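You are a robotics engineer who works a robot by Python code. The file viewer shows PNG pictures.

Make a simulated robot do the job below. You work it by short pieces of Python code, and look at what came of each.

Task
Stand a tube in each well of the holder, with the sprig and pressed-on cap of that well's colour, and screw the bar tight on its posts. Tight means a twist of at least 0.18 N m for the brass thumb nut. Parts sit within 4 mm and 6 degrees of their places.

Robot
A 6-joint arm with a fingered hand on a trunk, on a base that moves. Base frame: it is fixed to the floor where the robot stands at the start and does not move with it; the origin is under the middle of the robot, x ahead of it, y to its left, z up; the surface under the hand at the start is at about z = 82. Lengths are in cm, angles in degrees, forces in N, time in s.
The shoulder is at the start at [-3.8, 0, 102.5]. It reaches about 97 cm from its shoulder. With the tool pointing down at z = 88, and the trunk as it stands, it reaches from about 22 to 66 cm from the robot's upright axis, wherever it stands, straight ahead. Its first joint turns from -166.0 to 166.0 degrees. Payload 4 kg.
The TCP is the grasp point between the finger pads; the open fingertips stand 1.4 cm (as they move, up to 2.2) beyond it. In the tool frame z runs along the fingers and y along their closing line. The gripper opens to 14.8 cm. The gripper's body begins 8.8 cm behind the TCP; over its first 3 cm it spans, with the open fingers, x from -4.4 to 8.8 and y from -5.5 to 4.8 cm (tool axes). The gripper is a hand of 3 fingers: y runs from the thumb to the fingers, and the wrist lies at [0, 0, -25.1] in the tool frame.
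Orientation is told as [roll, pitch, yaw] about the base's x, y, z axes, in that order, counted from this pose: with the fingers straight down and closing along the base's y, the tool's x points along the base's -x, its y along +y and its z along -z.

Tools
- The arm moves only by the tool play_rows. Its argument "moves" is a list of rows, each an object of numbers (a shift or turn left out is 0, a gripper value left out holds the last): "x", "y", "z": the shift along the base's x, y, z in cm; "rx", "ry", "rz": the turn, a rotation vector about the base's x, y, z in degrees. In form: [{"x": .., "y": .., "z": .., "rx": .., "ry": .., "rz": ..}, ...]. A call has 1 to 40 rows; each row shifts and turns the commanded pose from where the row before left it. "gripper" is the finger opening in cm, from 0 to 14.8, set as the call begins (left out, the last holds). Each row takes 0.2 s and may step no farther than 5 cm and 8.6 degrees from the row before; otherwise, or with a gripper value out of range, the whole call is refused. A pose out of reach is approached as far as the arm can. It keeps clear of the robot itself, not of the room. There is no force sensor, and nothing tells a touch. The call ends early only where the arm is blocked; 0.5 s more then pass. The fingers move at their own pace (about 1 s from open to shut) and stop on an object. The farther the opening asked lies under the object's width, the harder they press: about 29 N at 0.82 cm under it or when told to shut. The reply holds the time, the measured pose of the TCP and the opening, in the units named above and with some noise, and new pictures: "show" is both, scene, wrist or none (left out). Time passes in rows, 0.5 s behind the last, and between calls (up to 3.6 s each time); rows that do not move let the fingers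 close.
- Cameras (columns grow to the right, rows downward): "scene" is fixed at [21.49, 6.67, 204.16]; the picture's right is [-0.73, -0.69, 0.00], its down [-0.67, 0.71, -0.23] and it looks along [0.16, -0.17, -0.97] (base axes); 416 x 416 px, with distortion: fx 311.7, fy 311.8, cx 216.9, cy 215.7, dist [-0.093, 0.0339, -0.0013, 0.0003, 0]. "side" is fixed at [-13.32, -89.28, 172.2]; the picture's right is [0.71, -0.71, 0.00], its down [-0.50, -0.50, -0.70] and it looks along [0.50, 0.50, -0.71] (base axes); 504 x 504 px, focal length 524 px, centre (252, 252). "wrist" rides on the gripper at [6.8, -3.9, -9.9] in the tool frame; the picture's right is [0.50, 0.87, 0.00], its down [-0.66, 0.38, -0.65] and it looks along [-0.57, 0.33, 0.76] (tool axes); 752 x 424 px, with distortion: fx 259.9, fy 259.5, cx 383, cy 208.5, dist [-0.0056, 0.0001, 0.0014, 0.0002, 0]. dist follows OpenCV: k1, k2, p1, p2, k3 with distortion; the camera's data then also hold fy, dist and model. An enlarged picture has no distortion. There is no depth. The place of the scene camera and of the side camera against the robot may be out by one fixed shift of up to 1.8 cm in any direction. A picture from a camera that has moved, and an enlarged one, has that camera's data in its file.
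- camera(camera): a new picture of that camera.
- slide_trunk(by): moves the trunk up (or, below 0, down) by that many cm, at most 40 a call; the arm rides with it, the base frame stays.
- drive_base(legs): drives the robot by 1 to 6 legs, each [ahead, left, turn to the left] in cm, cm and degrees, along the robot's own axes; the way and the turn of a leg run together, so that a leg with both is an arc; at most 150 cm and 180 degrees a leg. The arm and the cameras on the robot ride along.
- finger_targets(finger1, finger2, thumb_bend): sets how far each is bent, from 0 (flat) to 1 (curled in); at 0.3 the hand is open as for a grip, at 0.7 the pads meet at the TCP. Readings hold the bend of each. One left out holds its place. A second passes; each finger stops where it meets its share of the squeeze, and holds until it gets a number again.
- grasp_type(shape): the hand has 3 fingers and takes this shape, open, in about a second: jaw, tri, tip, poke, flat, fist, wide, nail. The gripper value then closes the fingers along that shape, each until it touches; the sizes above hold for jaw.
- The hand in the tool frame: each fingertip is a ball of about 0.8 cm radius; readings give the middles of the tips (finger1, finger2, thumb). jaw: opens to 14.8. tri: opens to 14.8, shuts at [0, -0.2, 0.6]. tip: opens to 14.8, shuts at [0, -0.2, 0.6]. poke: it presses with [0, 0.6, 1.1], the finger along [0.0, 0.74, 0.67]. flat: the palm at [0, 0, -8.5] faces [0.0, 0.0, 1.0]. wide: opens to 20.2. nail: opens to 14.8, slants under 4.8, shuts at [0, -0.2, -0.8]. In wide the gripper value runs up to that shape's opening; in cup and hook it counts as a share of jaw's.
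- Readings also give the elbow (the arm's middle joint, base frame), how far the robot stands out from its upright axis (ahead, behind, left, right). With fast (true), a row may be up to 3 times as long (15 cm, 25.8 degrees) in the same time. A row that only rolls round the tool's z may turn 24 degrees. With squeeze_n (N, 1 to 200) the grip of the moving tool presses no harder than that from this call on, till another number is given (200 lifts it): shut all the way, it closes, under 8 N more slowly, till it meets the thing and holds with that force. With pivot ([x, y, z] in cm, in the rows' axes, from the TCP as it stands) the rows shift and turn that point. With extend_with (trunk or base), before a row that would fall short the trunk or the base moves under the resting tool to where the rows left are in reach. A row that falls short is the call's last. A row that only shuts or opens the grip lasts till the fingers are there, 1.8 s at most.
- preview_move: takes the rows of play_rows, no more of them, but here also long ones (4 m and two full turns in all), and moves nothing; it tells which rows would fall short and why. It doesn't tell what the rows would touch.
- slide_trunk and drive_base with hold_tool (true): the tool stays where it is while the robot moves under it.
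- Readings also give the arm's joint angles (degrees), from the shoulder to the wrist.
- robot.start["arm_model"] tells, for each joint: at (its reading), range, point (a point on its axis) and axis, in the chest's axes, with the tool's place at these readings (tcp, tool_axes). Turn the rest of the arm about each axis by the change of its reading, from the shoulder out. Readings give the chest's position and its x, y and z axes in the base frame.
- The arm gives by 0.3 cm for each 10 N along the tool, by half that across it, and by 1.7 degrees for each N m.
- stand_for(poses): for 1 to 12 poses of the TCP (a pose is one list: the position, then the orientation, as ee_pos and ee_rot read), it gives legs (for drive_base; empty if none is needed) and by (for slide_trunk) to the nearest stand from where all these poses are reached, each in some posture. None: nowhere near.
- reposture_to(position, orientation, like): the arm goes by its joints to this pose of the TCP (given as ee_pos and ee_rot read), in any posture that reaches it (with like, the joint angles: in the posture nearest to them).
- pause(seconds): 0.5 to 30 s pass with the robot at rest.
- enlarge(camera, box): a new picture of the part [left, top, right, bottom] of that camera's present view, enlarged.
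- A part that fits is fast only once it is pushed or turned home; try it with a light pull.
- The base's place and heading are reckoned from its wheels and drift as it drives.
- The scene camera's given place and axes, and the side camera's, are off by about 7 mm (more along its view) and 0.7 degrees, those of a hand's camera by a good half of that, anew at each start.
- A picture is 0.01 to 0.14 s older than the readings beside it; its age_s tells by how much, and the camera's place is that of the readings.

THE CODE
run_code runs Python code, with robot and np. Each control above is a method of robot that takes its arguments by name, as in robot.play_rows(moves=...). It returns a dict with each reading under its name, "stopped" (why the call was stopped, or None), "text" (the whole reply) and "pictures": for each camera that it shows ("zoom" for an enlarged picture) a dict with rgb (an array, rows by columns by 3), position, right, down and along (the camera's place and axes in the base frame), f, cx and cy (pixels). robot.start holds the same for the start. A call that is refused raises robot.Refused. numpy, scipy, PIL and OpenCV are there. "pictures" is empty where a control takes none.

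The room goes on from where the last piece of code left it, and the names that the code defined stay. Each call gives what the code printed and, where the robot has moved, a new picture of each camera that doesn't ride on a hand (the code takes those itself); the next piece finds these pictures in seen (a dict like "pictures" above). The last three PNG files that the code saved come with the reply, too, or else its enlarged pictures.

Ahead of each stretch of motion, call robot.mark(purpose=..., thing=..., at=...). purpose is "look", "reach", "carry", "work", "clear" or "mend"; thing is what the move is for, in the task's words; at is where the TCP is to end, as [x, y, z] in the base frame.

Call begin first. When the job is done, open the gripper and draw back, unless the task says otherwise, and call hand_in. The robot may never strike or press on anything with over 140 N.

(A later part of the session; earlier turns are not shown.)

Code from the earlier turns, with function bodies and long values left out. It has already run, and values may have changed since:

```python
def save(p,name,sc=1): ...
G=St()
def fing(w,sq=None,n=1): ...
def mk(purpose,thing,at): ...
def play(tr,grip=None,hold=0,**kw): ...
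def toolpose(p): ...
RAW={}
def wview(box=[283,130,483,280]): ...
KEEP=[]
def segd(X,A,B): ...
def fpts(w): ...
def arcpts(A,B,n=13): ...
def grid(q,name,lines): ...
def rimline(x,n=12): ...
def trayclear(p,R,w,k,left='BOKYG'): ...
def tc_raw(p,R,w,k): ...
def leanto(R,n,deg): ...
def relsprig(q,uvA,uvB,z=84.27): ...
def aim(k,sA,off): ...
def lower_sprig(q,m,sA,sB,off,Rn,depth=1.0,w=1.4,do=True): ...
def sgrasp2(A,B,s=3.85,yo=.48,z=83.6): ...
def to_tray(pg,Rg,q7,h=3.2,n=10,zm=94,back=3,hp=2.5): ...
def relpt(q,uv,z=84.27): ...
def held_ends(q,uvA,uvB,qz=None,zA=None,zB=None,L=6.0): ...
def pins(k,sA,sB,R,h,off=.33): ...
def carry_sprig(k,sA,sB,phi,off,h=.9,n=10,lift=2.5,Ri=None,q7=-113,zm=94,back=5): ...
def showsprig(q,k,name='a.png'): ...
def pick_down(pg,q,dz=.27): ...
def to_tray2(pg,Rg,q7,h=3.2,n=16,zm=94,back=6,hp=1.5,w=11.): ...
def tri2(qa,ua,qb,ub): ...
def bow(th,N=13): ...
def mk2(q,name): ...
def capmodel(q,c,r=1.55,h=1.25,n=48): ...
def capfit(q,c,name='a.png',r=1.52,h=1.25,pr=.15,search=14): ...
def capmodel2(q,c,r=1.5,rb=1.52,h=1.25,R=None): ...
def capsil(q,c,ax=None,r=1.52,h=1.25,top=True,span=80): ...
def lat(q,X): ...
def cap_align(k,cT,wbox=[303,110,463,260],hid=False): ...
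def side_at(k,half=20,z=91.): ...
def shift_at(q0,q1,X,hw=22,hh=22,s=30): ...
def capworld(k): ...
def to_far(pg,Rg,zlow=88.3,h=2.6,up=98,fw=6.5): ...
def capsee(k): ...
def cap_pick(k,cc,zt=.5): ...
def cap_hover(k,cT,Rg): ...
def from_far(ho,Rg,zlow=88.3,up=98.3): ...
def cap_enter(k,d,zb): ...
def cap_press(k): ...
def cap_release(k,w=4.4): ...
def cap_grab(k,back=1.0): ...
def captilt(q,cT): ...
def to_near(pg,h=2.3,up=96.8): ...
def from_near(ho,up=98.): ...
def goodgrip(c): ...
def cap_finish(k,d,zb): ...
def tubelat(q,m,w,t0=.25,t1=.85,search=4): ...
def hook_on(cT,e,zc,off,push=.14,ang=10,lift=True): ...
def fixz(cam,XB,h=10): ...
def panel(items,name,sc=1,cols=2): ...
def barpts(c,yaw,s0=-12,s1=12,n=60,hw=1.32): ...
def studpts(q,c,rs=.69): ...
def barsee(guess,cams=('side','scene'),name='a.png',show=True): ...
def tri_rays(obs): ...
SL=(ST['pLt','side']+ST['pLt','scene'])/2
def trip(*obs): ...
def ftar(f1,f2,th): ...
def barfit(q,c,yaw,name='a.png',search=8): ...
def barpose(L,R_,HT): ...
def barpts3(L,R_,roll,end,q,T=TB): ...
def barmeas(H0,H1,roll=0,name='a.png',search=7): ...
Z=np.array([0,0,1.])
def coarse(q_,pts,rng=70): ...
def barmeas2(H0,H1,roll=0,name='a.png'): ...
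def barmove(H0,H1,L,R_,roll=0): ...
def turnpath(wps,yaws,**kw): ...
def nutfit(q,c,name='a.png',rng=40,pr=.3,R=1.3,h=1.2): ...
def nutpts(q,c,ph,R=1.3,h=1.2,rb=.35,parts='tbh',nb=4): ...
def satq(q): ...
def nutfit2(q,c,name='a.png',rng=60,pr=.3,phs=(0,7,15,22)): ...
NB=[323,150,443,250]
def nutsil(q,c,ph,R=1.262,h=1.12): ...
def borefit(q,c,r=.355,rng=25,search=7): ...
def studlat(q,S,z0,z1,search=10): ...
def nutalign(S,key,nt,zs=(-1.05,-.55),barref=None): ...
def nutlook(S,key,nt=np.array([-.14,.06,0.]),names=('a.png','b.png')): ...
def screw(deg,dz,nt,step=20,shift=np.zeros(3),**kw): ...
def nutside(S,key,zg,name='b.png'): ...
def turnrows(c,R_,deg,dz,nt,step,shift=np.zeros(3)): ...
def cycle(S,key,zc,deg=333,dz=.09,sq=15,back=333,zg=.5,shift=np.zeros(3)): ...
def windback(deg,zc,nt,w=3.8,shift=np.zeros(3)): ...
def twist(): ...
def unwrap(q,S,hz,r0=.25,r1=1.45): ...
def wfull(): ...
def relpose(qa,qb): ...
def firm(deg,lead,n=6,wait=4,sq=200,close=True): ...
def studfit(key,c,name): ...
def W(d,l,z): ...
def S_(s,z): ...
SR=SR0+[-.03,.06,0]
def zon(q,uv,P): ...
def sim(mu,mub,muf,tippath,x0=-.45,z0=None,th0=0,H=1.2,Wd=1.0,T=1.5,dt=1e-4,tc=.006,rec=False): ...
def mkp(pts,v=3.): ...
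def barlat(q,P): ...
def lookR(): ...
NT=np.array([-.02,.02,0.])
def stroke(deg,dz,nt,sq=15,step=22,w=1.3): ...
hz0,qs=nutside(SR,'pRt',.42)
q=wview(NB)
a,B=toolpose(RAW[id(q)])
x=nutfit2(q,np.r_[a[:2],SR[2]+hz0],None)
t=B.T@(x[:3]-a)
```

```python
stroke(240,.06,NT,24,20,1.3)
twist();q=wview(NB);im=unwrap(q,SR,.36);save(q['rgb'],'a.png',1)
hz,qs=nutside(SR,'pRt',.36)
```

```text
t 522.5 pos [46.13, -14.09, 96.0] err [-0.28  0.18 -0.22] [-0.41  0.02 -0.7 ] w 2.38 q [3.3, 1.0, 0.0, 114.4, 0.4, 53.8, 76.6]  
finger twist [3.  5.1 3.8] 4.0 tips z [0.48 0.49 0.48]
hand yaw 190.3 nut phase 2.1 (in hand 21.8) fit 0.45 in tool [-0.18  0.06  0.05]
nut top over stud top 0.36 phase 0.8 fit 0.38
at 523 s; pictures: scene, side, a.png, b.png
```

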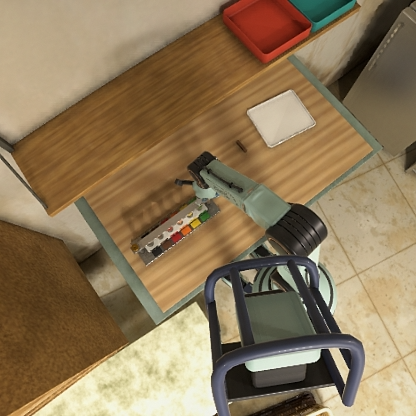

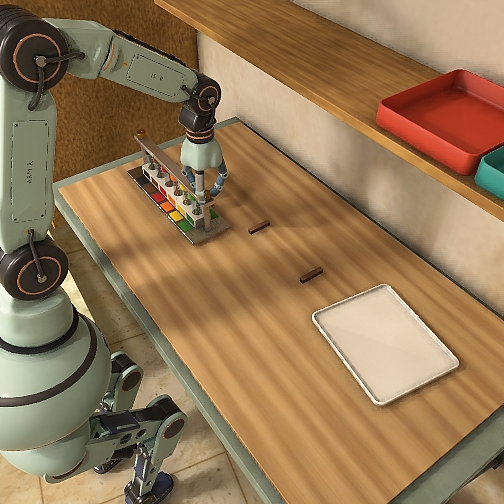

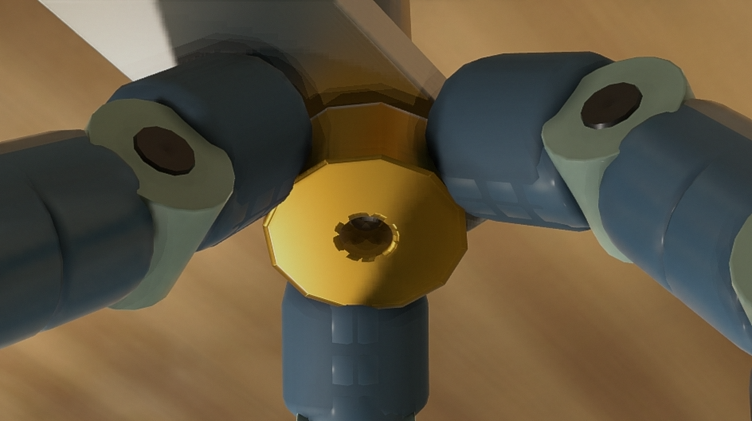

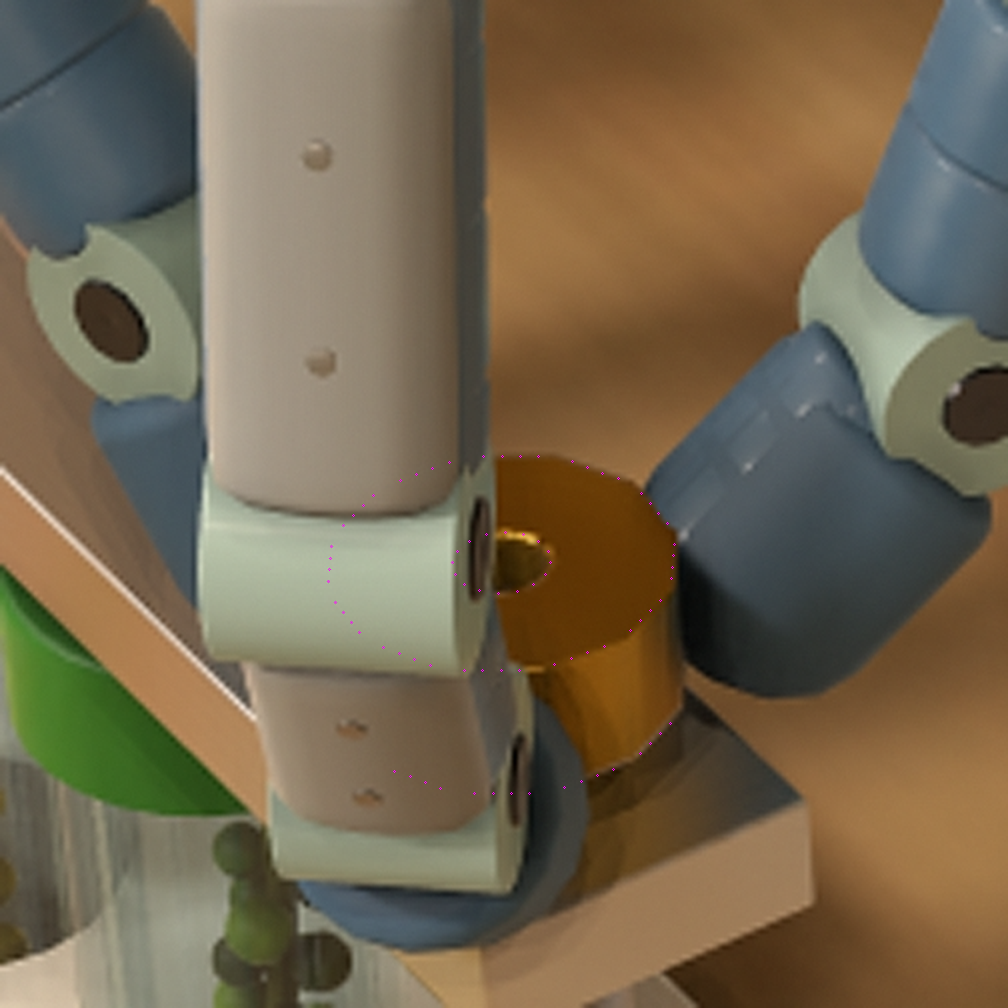

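```python
screw(55,0.01,NT,step=14)
twist();q=wview(NB);im=unwrap(q,SR,.35);save(q['rgb'],'a.png',1)
hz,qs=nutside(SR,'pRt',.35)
```

```text
t 524.1 pos [46.22, -14.26, 95.79] err [-0.21  0.04 -0.42] [-0.28 -0.   -0.7 ] w 2.36 q [3.4, 1.0, 0.0, 114.5, 0.5, 53.7, 131.5]  
finger twist [-1.9  3.2  1.6] 1.0 tips z [0.5  0.51 0.42]
hand yaw 135.2 nut phase 8.9 (in hand 23.7) fit 0.53 in tool [-0.09  0.09 -0.09]
nut top over stud top 0.35 phase 12.3 fit 0.47
at 524 s; pictures: scene, side, a.png, b.png
```

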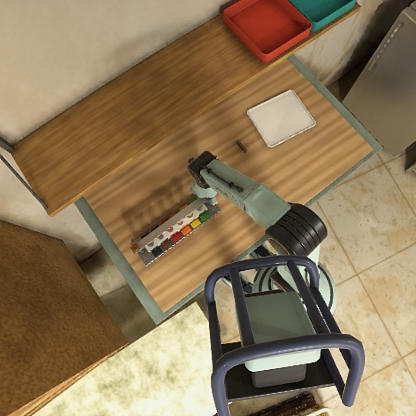

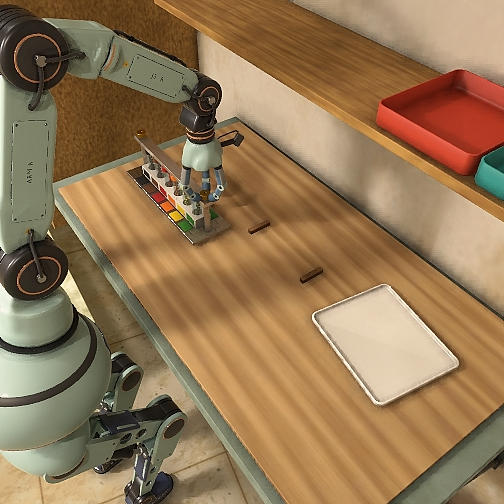

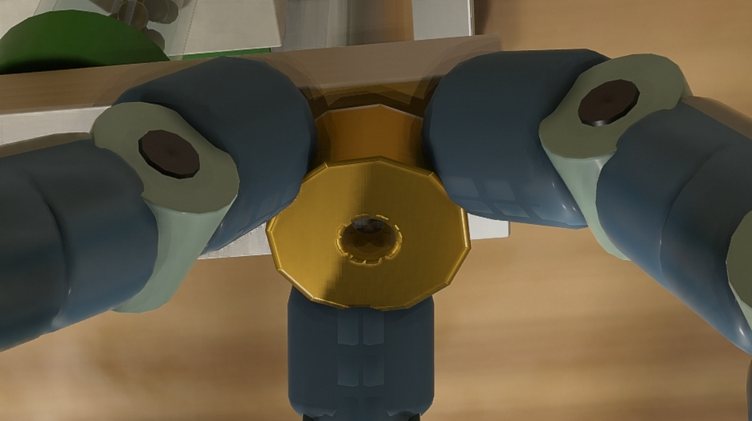

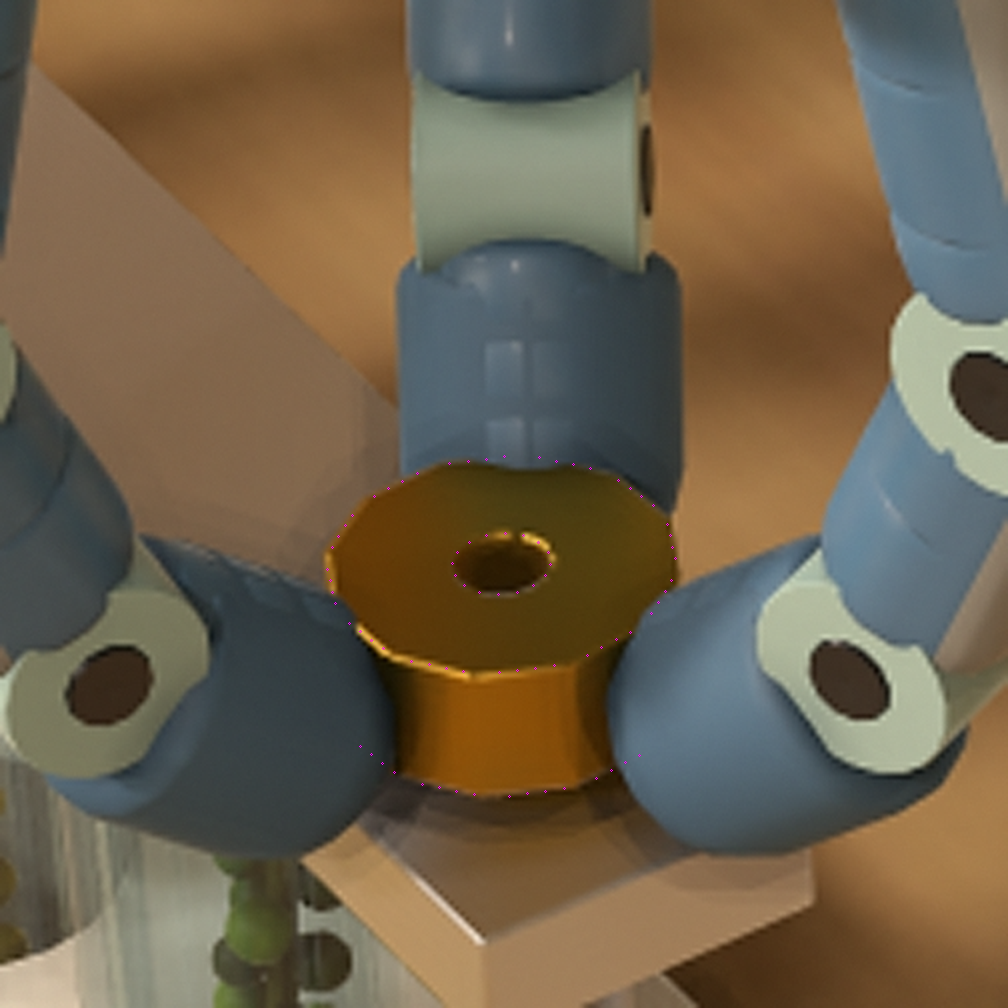

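```python
screw(33,0.0,NT,step=12)
twist();q=wview(NB);im=unwrap(q,SR,.34);save(q['rgb'],'a.png',1)
hz,qs=nutside(SR,'pRt',.34)
```

```text
t 525.1 pos [46.22, -14.3, 95.81] err [-0.2   0.01 -0.4 ] [-0.11  0.49 -0.6 ] w 2.31 q [3.5, 1.3, 0.0, 114.1, 0.7, 54.3, 163.9]  
finger twist [-3.6  1.7  1. ] -0.3 tips z [0.54 0.49 0.42]
hand yaw 102.4 nut phase 7.4 (in hand 25.1) fit 0.62 in tool [-0.06  0.07 -0.11]
nut top over stud top 0.34 phase 7.2 fit 0.47
at 525 s; pictures: scene, side, a.png, b.png
```

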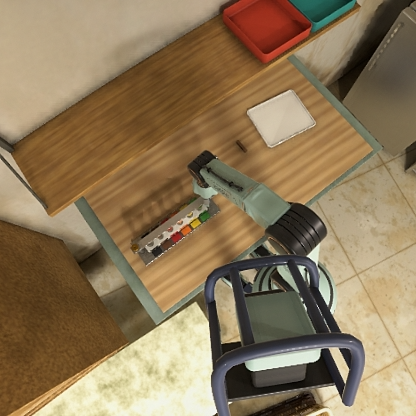

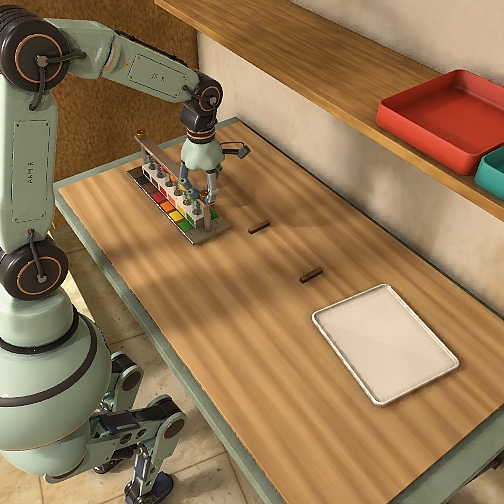

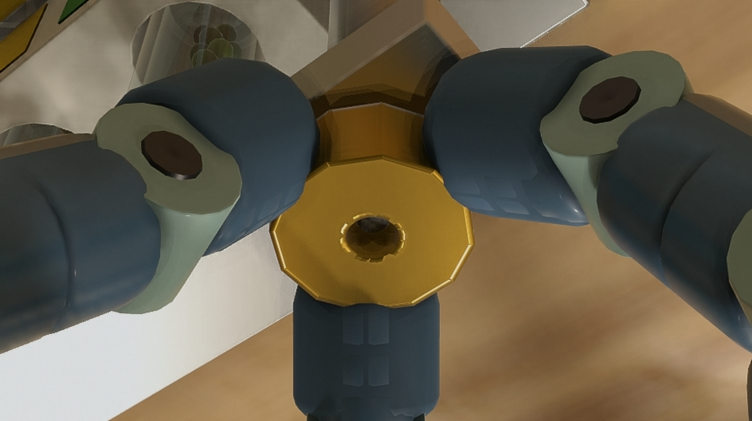

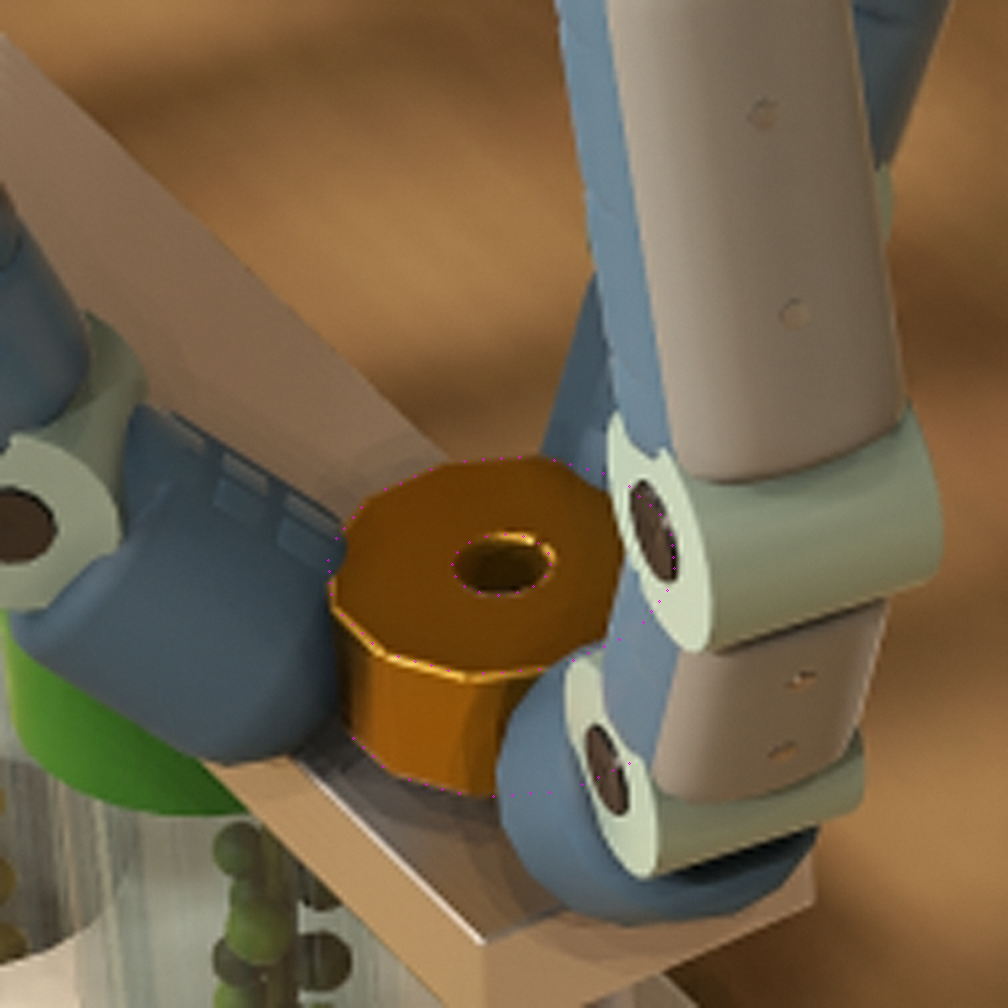

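```python
windback(328,96.26,NT)
hz0,qs=nutside(SR,'pRt',.34)
q=wview(NB);a,B=toolpose(RAW[id(q)]);x=nutfit2(q,np.r_[a[:2],SR[2]+hz0],None);t=B.T@(x[:3]-a);print('in tool',t,a-G.p)
im=unwrap(q,SR,.34);save(q['rgb'],'a.png',1)
print(G.r['joint angles'])
```

```text
t 529.6 pos [46.34, -14.25, 96.33] err [-0.07  0.07  0.07] [ 0.1   0.28 -0.9 ] w 3.86 q [3.8, 1.0, 0.0, 113.8, 1.0, 54.7, -164.2]  
nut top over stud top 0.32 phase 15.3 fit 0.33
nut [ 46.04 -14.18  96.04   6.41] 0.26 0.73
in tool [-0.05  0.2   0.28] [-0.2   0.03  0.07]
hand yaw 70.3 nut phase 6.5 (in hand 26.3) fit 0.61 in tool [0.01 0.16 0.22]
[3.8, 1.0, 0.0, 113.8, 1.0, 54.7, -164.2]
at 530 s; pictures: scene, side, b.png, a.png
```

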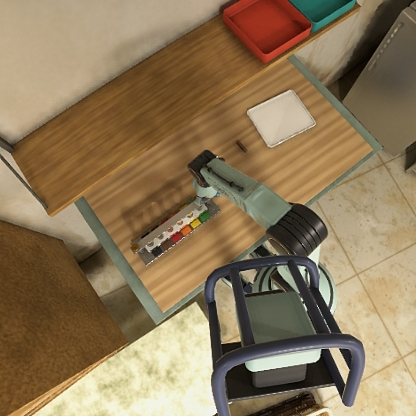

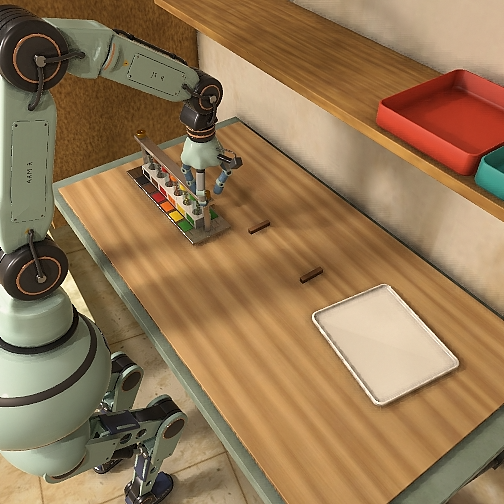

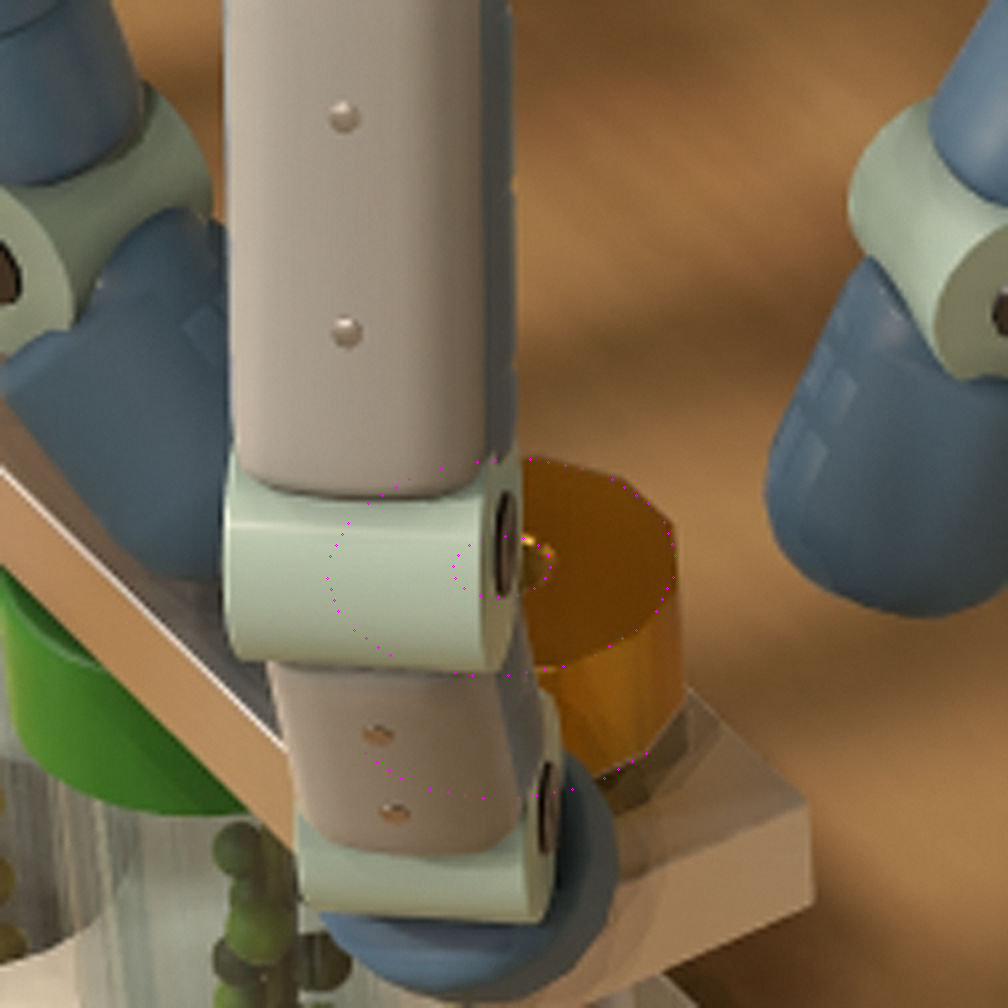

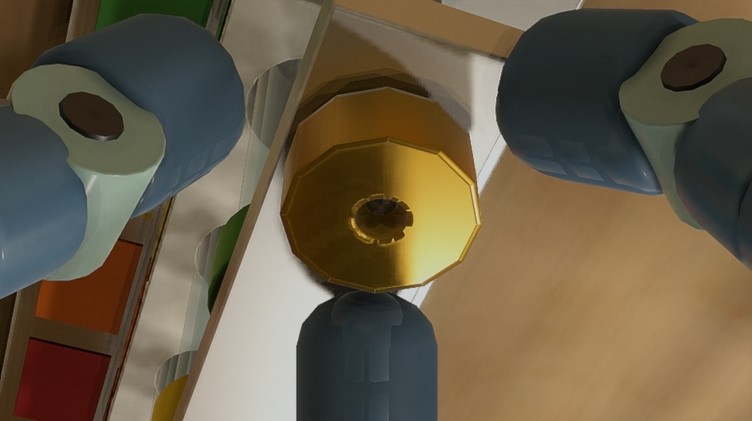

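```python
play([(G.p-Z*.15,G.R)])
stroke(70,.0,NT,24,16,1.3)
twist();q=wview(NB);im=unwrap(q,SR,.33);save(q['rgb'],'a.png',1)
hz,qs=nutside(SR,'pRt',.33)
```

```text
t 530.8 pos [46.28, -14.28, 96.04] err [-0.13  0.04 -0.07] [ 0.1   0.28 -0.8 ] w 3.86 q [3.7, 1.3, 0.0, 114.0, 1.0, 54.2, -164.2]  
t 533.3 pos [46.07, -14.26, 96.0] err [-0.31  0.06 -0.11] [-0.   0.2 -0.7] w 2.14 q [3.6, 0.8, 0.0, 114.6, 0.8, 53.9, -94.0]  
finger twist [2.5 4.3 2.4] 3.1 tips z [0.53 0.43 0.5 ]
hand yaw 0.3 nut phase 22.6 (in hand 22.3) fit 0.65 in tool [ 0.02  0.04 -0.03]
nut top over stud top 0.32 phase 22.2 fit 0.47
at 533 s; pictures: scene, side, a.png, b.png
```

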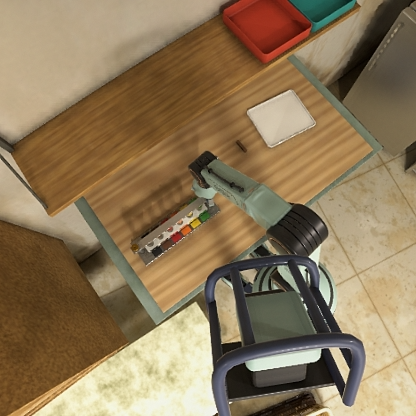

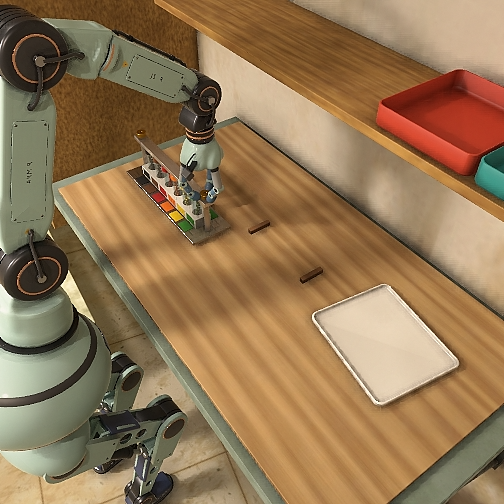

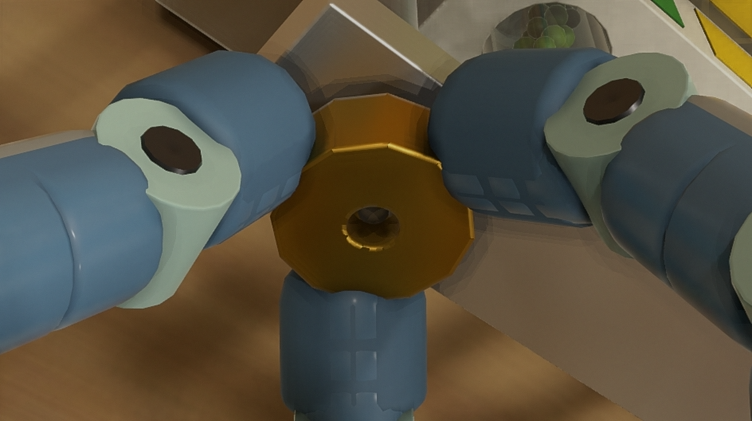

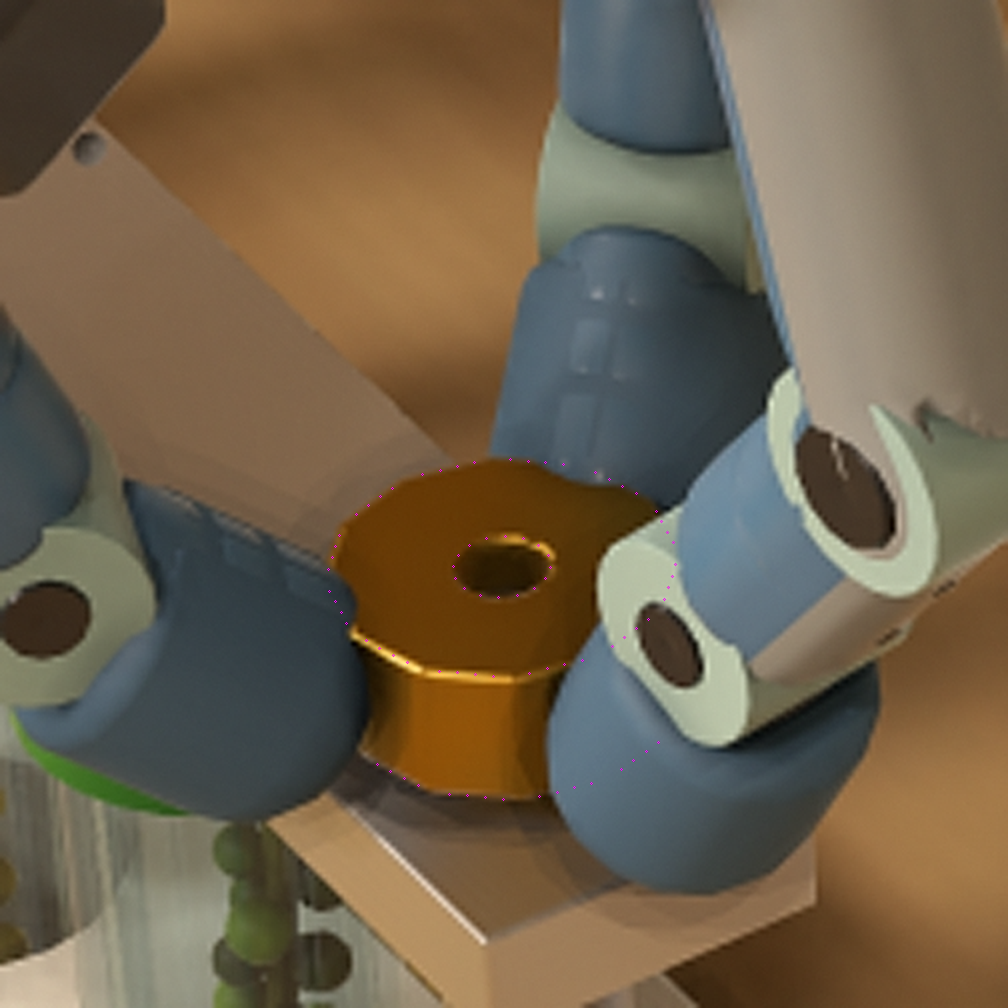

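```python
screw(75,0.0,NT,step=16)
twist();q=wview(NB);im=unwrap(q,SR,.32);save(q['rgb'],'a.png',1)
hz,qs=nutside(SR,'pRt',.31)
```

```text
t 535.1 pos [46.07, -14.24, 95.97] err [-0.3   0.04 -0.14] [ 0.19  0.05 -0.9 ] w 2.1 q [3.6, 0.9, 0.0, 114.5, 0.9, 53.9, -19.0]  
finger twist [0.4 3.2 1.5] 1.7 tips z [0.45 0.48 0.5 ]
hand yaw 285.1 nut phase 9.4 (in hand 24.3) fit 0.66 in tool [ 0.13  0.01 -0.08]
nut top over stud top 0.31 phase 12.1 fit 0.45
at 535 s; pictures: scene, side, a.png, b.png
```

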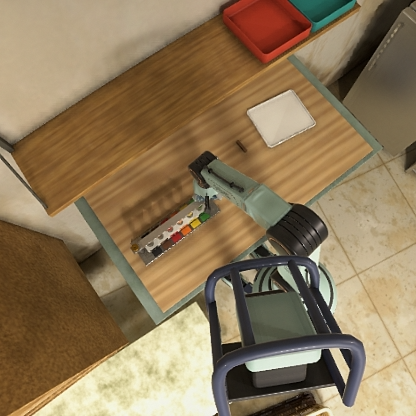

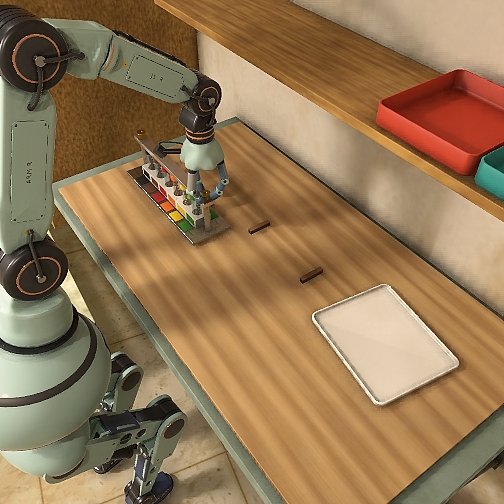

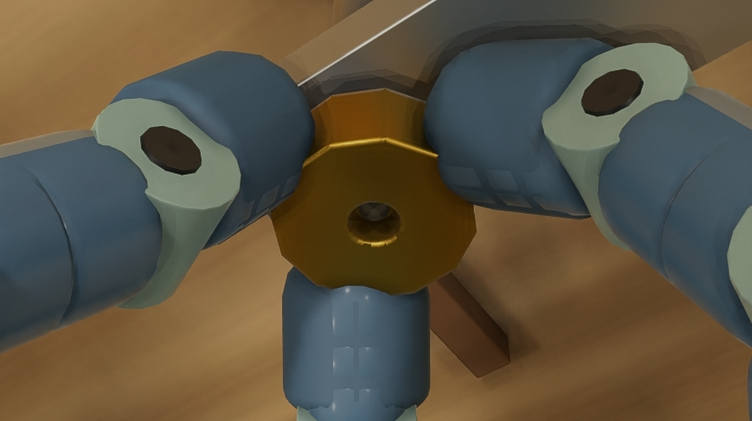

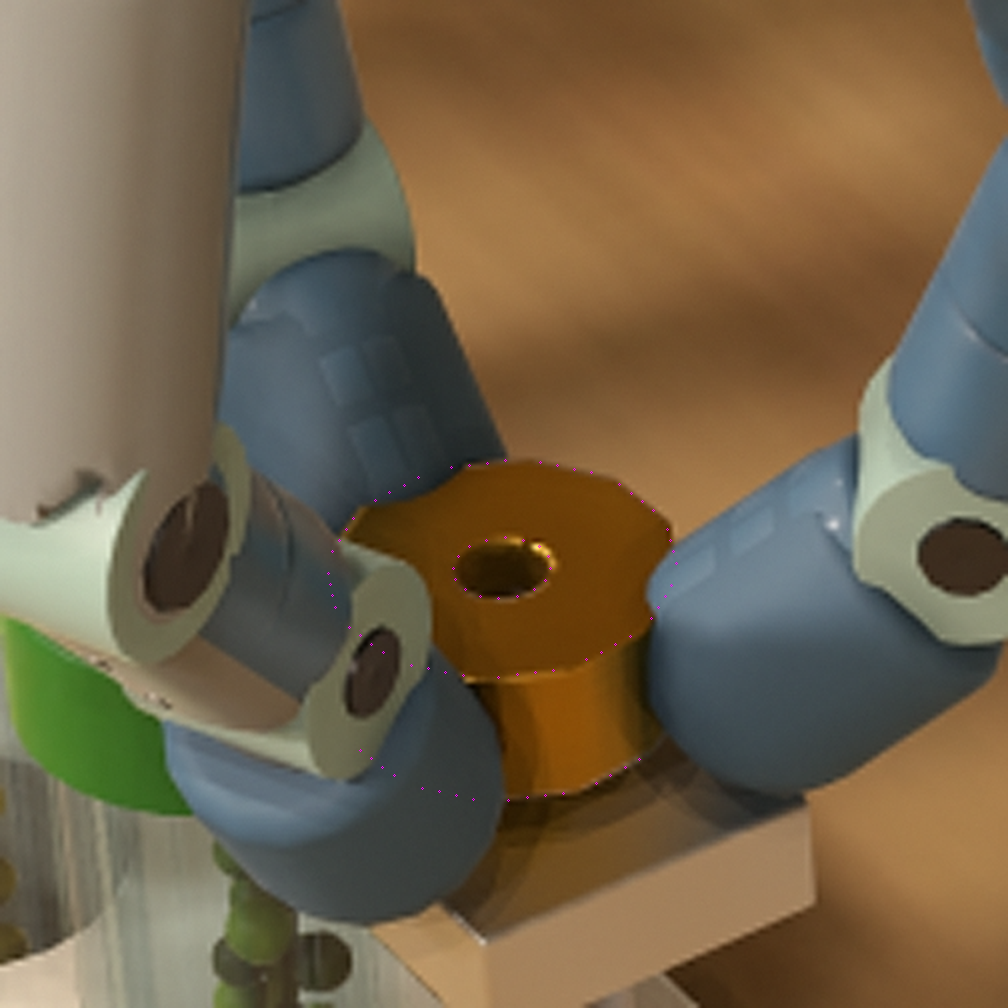

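```python
screw(70,0.03,NT,step=16)
twist();q=wview(NB);im=unwrap(q,SR,.30);save(q['rgb'],'a.png',1)
hz,qs=nutside(SR,'pRt',.30)
```

```text
t 536.9 pos [46.25, -14.0, 95.81] err [-0.15  0.27 -0.27] [-0.06  0.08 -0.7 ] w 2.1 q [3.4, 1.1, 0.0, 114.4, 0.8, 53.8, 51.2]  
finger twist [-22.9 -12.6  -3.1] -12.8 tips z [0.49 0.48 0.49]
hand yaw 215.3 nut phase 27.9 (in hand 22.6) fit 0.53 in tool [-0.05  0.03 -0.1 ]
nut top over stud top 0.29 phase 25.6 fit 0.44
at 537 s; pictures: scene, side, a.png, b.png
```

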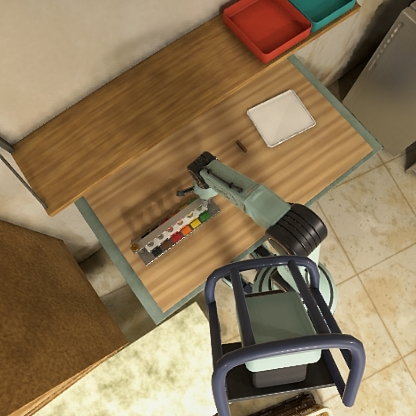

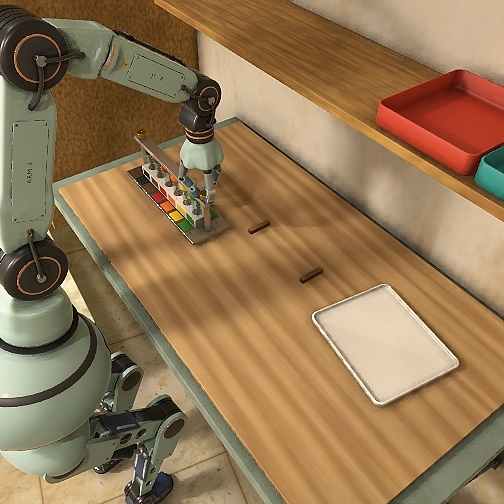

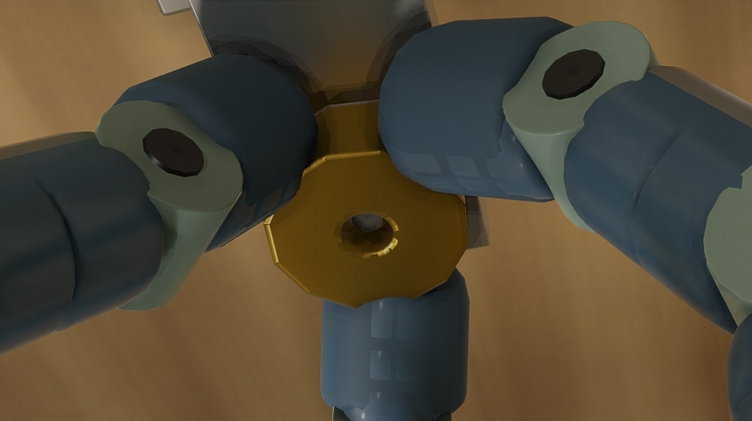

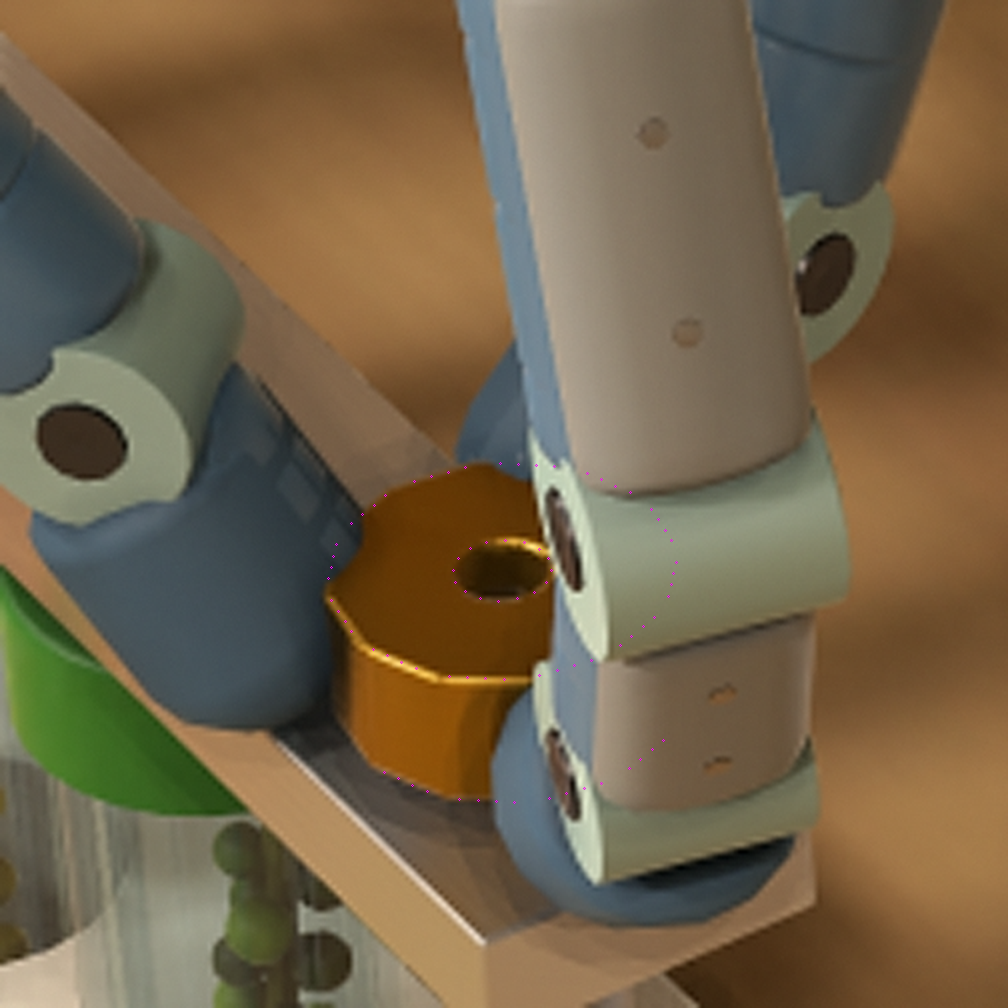

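```python
qa=wfull()
mk('clear','right brass thumb nut',G.p)
fing(4.2)
qb=wfull()
x=relpose(qa,qb);print('torque',-x[5]/1.7)
q=wview(NB);im=unwrap(q,SR,.30);save(q['rgb'],'a.png',1);twist()
hz,qs=nutside(SR,'pRt',.30)
```

```text
t 538.1 pos [46.23, -14.14, 95.92] err [-0.17  0.13 -0.16] [ 0.23 -0.32 -0.6 ] w 4.31 q [3.5, 1.0, 0.0, 114.5, 1.0, 53.5, 50.9]  
199 pts; med 0.21 shift [ 0.17 -0.04  0.08] turn [ 0.11 -0.33  0.09]
joint spring-back [ 0.13 -0.02  0.   -0.12  0.19 -0.18 -0.32]
torque -0.051604596886553
hand yaw 215.4 nut phase 28.1 (in hand 22.7) fit 0.64 in tool [-0.09 -0.12 -0.11]
finger twist [-1.4  0.3 -0.2] -0.4 tips z [0.61 0.62 0.64]
nut top over stud top 0.30 phase 27.5 fit 0.53
at 538 s; pictures: scene, side, a.png, b.png
```

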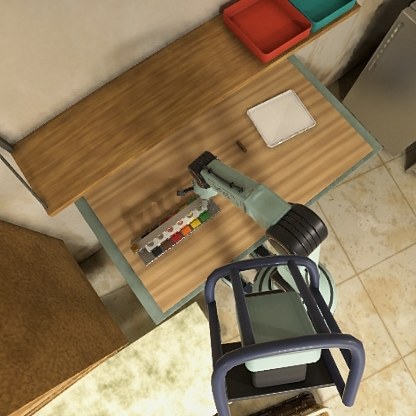

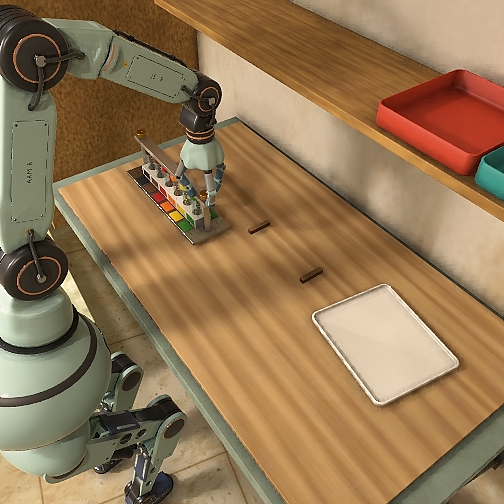

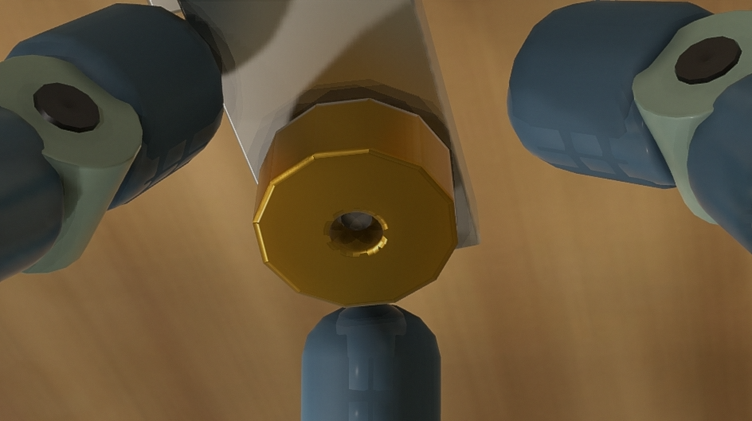

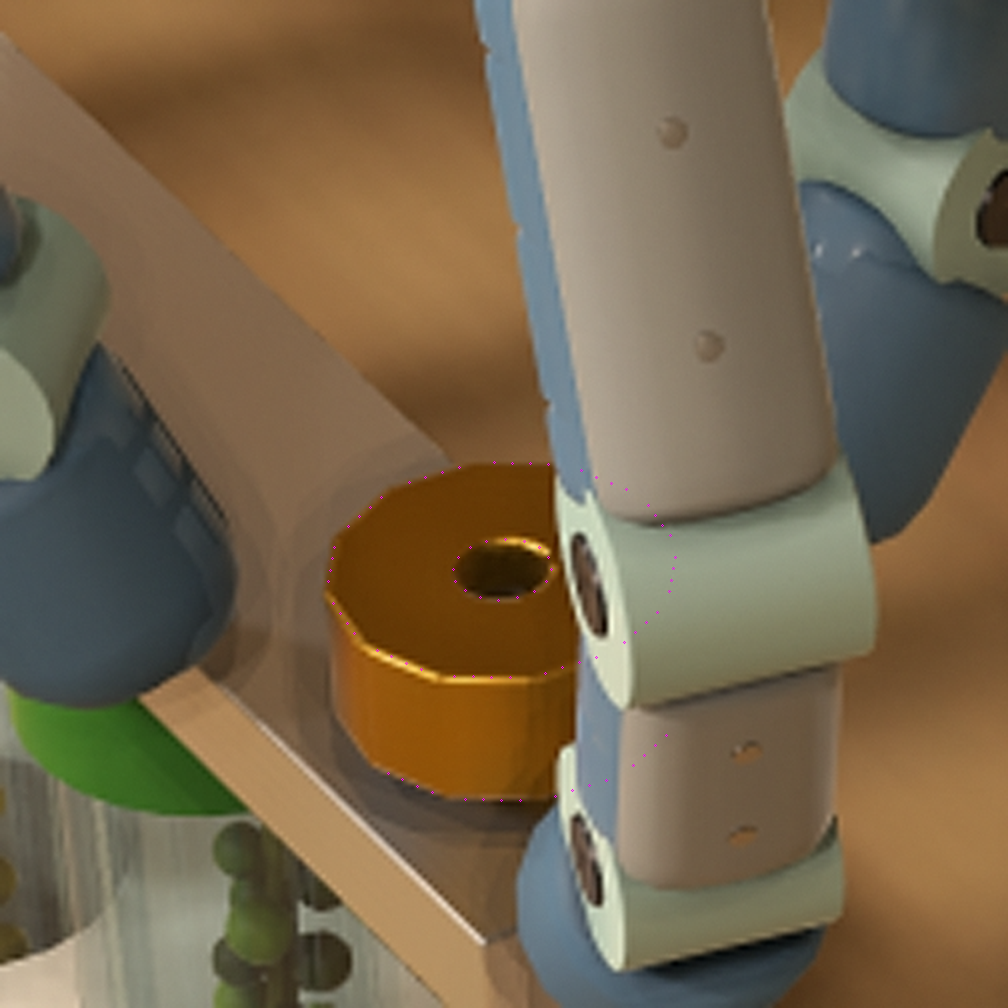

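```python
def tw(f):
    f=np.array(f);c=f[:,:2].mean(0);return (np.degrees(np.arctan2(f[:,1]-c[1],f[:,0]-c[0]))-[30,150,-90]).round(1)
for i,(p,R,r) in enumerate(G.log):
    if (np.linalg.norm(p[:2]-SL[:2])<1.2 and p[2]<97.5) or r['time_s']>517:
        print(i,r['time_s'],(np.array(r['ee_pos'])-p).round(2),r['ee_rot'],r['gripper_width'],r['bend'],r['fingertips'],tw(r['fingertips']),r['joint angles'][-1])
cv=np.hstack([qa['rgb'],qb['rgb']]);save(cv,'a.png',1)
```

```text
198 391.4 [-0.05  0.06  0.15] [0.6, 0.2, 113.8] 2.05 [0.66, 0.64, 0.65] [[1.45, 0.92, 0.46], [-1.66, 0.99, 0.57], [0.04, -1.6, 0.43]] [-1.5  1.1  3.2] -166.5
199 392.5 [0.12 0.17 0.11] [0.6, 0.2, 113.8] 2.02 [0.66, 0.64, 0.65] [[1.45, 0.92, 0.46], [-1.66, 0.99, 0.57], [0.04, -1.6, 0.43]] [-1.5  1.1  3.2] -166.3
200 394.6 [-0.13  0.1   0.  ] [0.4, 0.0, -6.6] 1.98 [0.66, 0.64, 0.65] [[1.45, 0.92, 0.46], [-1.66, 0.99, 0.57], [0.04, -1.6, 0.43]] [-1.5  1.1  3.2] -46.1
201 396.7 [-0.13  0.15  0.24] [0.4, 0.0, -126.5] 2.04 [0.65, 0.65, 0.65] [[1.52, 0.7, 0.51], [-1.47, 1.09, 0.45], [-0.01, -1.71, 0.47]] [-5.9 -5.6 -0.8] 74.4
202 398.6 [0.02 0.11 0.2 ] [0.0, -0.1, 140.8] 2.0 [0.66, 0.65, 0.65] [[1.43, 0.92, 0.53], [-1.68, 0.87, 0.54], [-0.1, -1.76, 0.57]] [0.5 1.2 0.5] 166.7
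203 403.0 [-0.16  0.14  0.04] [0.3, 0.2, 113.6] 3.84 [0.6, 0.6, 0.59] [[2.41, 1.33, 0.59], [-2.25, 1.39, 0.61], [-0.04, -2.61, 0.68]] [-1.4 -0.6 -1.7] -166.1
204 408.1 [0.03 0.06 0.08] [0.1, 0.3, 140.5] 2.05 [0.66, 0.65, 0.64] [[1.35, 0.77, 0.52], [-1.76, 0.71, 0.58], [0.05, -1.82, 0.61]] [1.  3.3 5.7] 167.3
205 412.6 [0.04 0.07 0.05] [0.4, 0.0, 113.5] 3.91 [0.6, 0.6, 0.59] [[2.27, 1.41, 0.6], [-2.47, 1.37, 0.69], [-0.07, -2.67, 0.57]] [0.2 0.7 0.4] -166.1
206 417.7 [ 0.    0.07 -0.04] [0.1, -0.2, 140.3] 2.09 [0.66, 0.64, 0.64] [[1.47, 0.9, 0.54], [-1.68, 0.83, 0.63], [0.01, -1.67, 0.54]] [-0.2  3.3  2.6] 167.0
207 422.2 [ 0.03  0.11 -0.13] [-0.1, 0.1, 113.6] 3.91 [0.6, 0.6, 0.6] [[2.29, 1.39, 0.64], [-2.25, 1.33, 0.61], [0.04, -2.7, 0.62]] [ 1.4 -0.2  0.3] -166.1
208 427.1 [ 0.12  0.08 -0.23] [0.1, 0.3, 140.0] 2.12 [0.66, 0.64, 0.65] [[1.39, 0.75, 0.5], [-1.72, 0.95, 0.45], [-0.03, -1.72, 0.51]] [-3.4 -0.9  3. ] 167.6
209 431.6 [-0.08  0.23 -0.36] [0.2, 0.0, 113.4] 3.87 [0.6, 0.6, 0.59] [[2.28, 1.33, 0.56], [-2.44, 1.31, 0.67], [-0.03, -2.68, 0.58]] [-0.2  0.9  0.7] -165.9
210 434.6 [ 0.    0.17 -0.36] [0.4, -0.1, -6.8] 2.23 [0.66, 0.65, 0.64] [[1.47, 0.96, 0.53], [-1.62, 0.88, 0.58], [-0.03, -1.65, 0.59]] [0.4 2.4 1. ] -45.7
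211 437.1 [-0.1   0.11 -0.33] [0.2, -0.2, -126.4] 2.17 [0.65, 0.66, 0.64] [[1.44, 0.86, 0.48], [-1.51, 0.72, 0.47], [-0.05, -1.74, 0.46]] [ 1.7  2.3 -0.3] 74.1
212 438.6 [-0.23  0.25 -0.24] [0.2, 0.0, -171.5] 2.14 [0.65, 0.66, 0.64] [[1.58, 0.74, 0.45], [-1.37, 0.79, 0.52], [-0.05, -1.74, 0.46]] [-2.1 -1.1 -3.5] 119.4
213 440.5 [-0.14  0.25 -0.21] [0.3, -0.1, 141.7] 2.09 [0.65, 0.66, 0.64] [[1.68, 0.64, 0.5], [-1.31, 0.9, 0.48], [-0.05, -1.74, 0.46]] [-5.8 -4.3 -5.3] 166.1
214 444.2 [-0.04  0.04 -0.06] [0.3, -0.1, -66.4] 3.95 [0.6, 0.6, 0.59] [[2.3, 1.28, 0.6], [-2.2, 1.47, 0.55], [0.02, -2.73, 0.61]] [-0.6 -3.2 -0.4] 14.2
215 447.7 [ 0.08  0.47 -0.44] [0.2, 0.2, -161.2] 2.0 [0.71, 0.67, 0.65] [[1.32, -0.36, 0.21], [-0.84, 1.72, 0.25], [0.04, -1.43, 0.41]] [-46.4 -29.8  -5.4] 109.1
216 448.9 [-0.15 -0.05 -0.29] [0.4, 0.1, -161.4] 4.05 [0.59, 0.6, 0.59] [[2.48, 1.42, 0.46], [-2.25, 1.44, 0.63], [-0.01, -2.8, 0.55]] [ 0.2 -1.4 -1.7] 109.2
217 451.3 [-0.19 -0.02 -0.41] [0.4, -0.2, 179.4] 2.32 [0.65, 0.67, 0.63] [[1.58, 0.76, 0.51], [-1.11, 1.1, 0.5], [-0.01, -1.88, 0.46]] [ -1.7 -11.2  -5. ] 128.4
218 452.5 [-0.07  0.13 -0.22] [0.4, -0.1, 179.3] 4.08 [0.6, 0.59, 0.59] [[2.45, 1.33, 0.59], [-2.37, 1.4, 0.46], [0.02, -2.66, 0.54]] [-1.6  0.2 -0.3] 128.5
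219 455.5 [-0.43  0.38 -0.26] [0.3, -0.1, 160.0] 2.01 [0.65, 0.67, 0.64] [[1.82, 0.49, 0.67], [-1.32, 0.8, 0.38], [-0.09, -1.73, 0.48]] [-9.3 -3.  -8.1] 147.6
220 456.5 [-0.01  0.12 -0.08] [0.4, 0.1, 159.5] 4.33 [0.59, 0.59, 0.58] [[2.5, 1.4, 0.58], [-2.59, 1.51, 0.58], [0.06, -3.02, 0.58]] [-0.2 -0.9  1.3] 148.0
245 517.9 [-0.24  0.25 -0.23] [0.3, 0.2, 70.3] 3.81 [0.6, 0.6, 0.59] [[2.25, 1.3, 0.6], [-2.26, 1.36, 0.6], [0.0, -2.66, 0.54]] [-0.  -1.1  0.1] -163.9
246 522.5 [-0.28  0.18 -0.22] [0.4, -0.1, -169.7] 2.38 [0.66, 0.65, 0.64] [[1.37, 0.9, 0.48], [-1.64, 0.68, 0.49], [0.03, -1.71, 0.48]] [3.  5.1 3.8] 76.6
247 524.1 [-0.21  0.04 -0.42] [0.2, 0.2, 135.3] 2.36 [0.66, 0.65, 0.64] [[1.38, 0.78, 0.5], [-1.57, 0.76, 0.51], [-0.03, -1.53, 0.42]] [-1.9  3.2  1.6] 131.5
248 525.1 [-0.2   0.01 -0.4 ] [0.5, 0.0, 102.4] 2.31 [0.66, 0.65, 0.64] [[1.47, 0.82, 0.54], [-1.61, 0.9, 0.49], [-0.03, -1.53, 0.42]] [-3.6  1.7  1. ] 163.9
249 529.6 [-0.07  0.07  0.07] [0.3, 0.0, 70.1] 3.86 [0.6, 0.6, 0.6] [[2.31, 1.3, 0.61], [-2.29, 1.31, 0.58], [0.0, -2.7, 0.61]] [ 0.  -0.3 -0.1] -164.2
250 530.8 [-0.13  0.04 -0.07] [0.3, 0.0, 70.2] 3.86 [0.6, 0.6, 0.6] [[2.31, 1.3, 0.61], [-2.29, 1.31, 0.58], [0.0, -2.7, 0.61]] [ 0.  -0.3 -0.1] -164.2
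251 533.3 [-0.31  0.06 -0.11] [0.0, 0.2, 0.3] 2.14 [0.66, 0.65, 0.64] [[1.45, 0.9, 0.53], [-1.6, 0.7, 0.43], [0.03, -1.75, 0.5]] [2.5 4.3 2.4] -94.0
252 535.1 [-0.3   0.04 -0.14] [0.0, 0.2, -74.9] 2.1 [0.65, 0.66, 0.64] [[1.48, 0.78, 0.45], [-1.55, 0.68, 0.48], [0.03, -1.75, 0.5]] [0.4 3.2 1.5] -19.0
253 536.9 [-0.15  0.27 -0.27] [0.0, -0.1, -144.7] 2.1 [0.68, 0.65, 0.64] [[1.61, 0.09, 0.49], [-1.29, 1.2, 0.48], [0.04, -1.58, 0.49]] [-22.9 -12.6  -3.1] 51.2
254 538.1 [-0.17  0.13 -0.16] [0.0, 0.4, -144.6] 4.31 [0.59, 0.58, 0.58] [[2.52, 1.41, 0.61], [-2.59, 1.47, 0.62], [-0.05, -2.83, 0.64]] [-1.4  0.3 -0.2] 50.9
at 538 s; pictures: a.png
```

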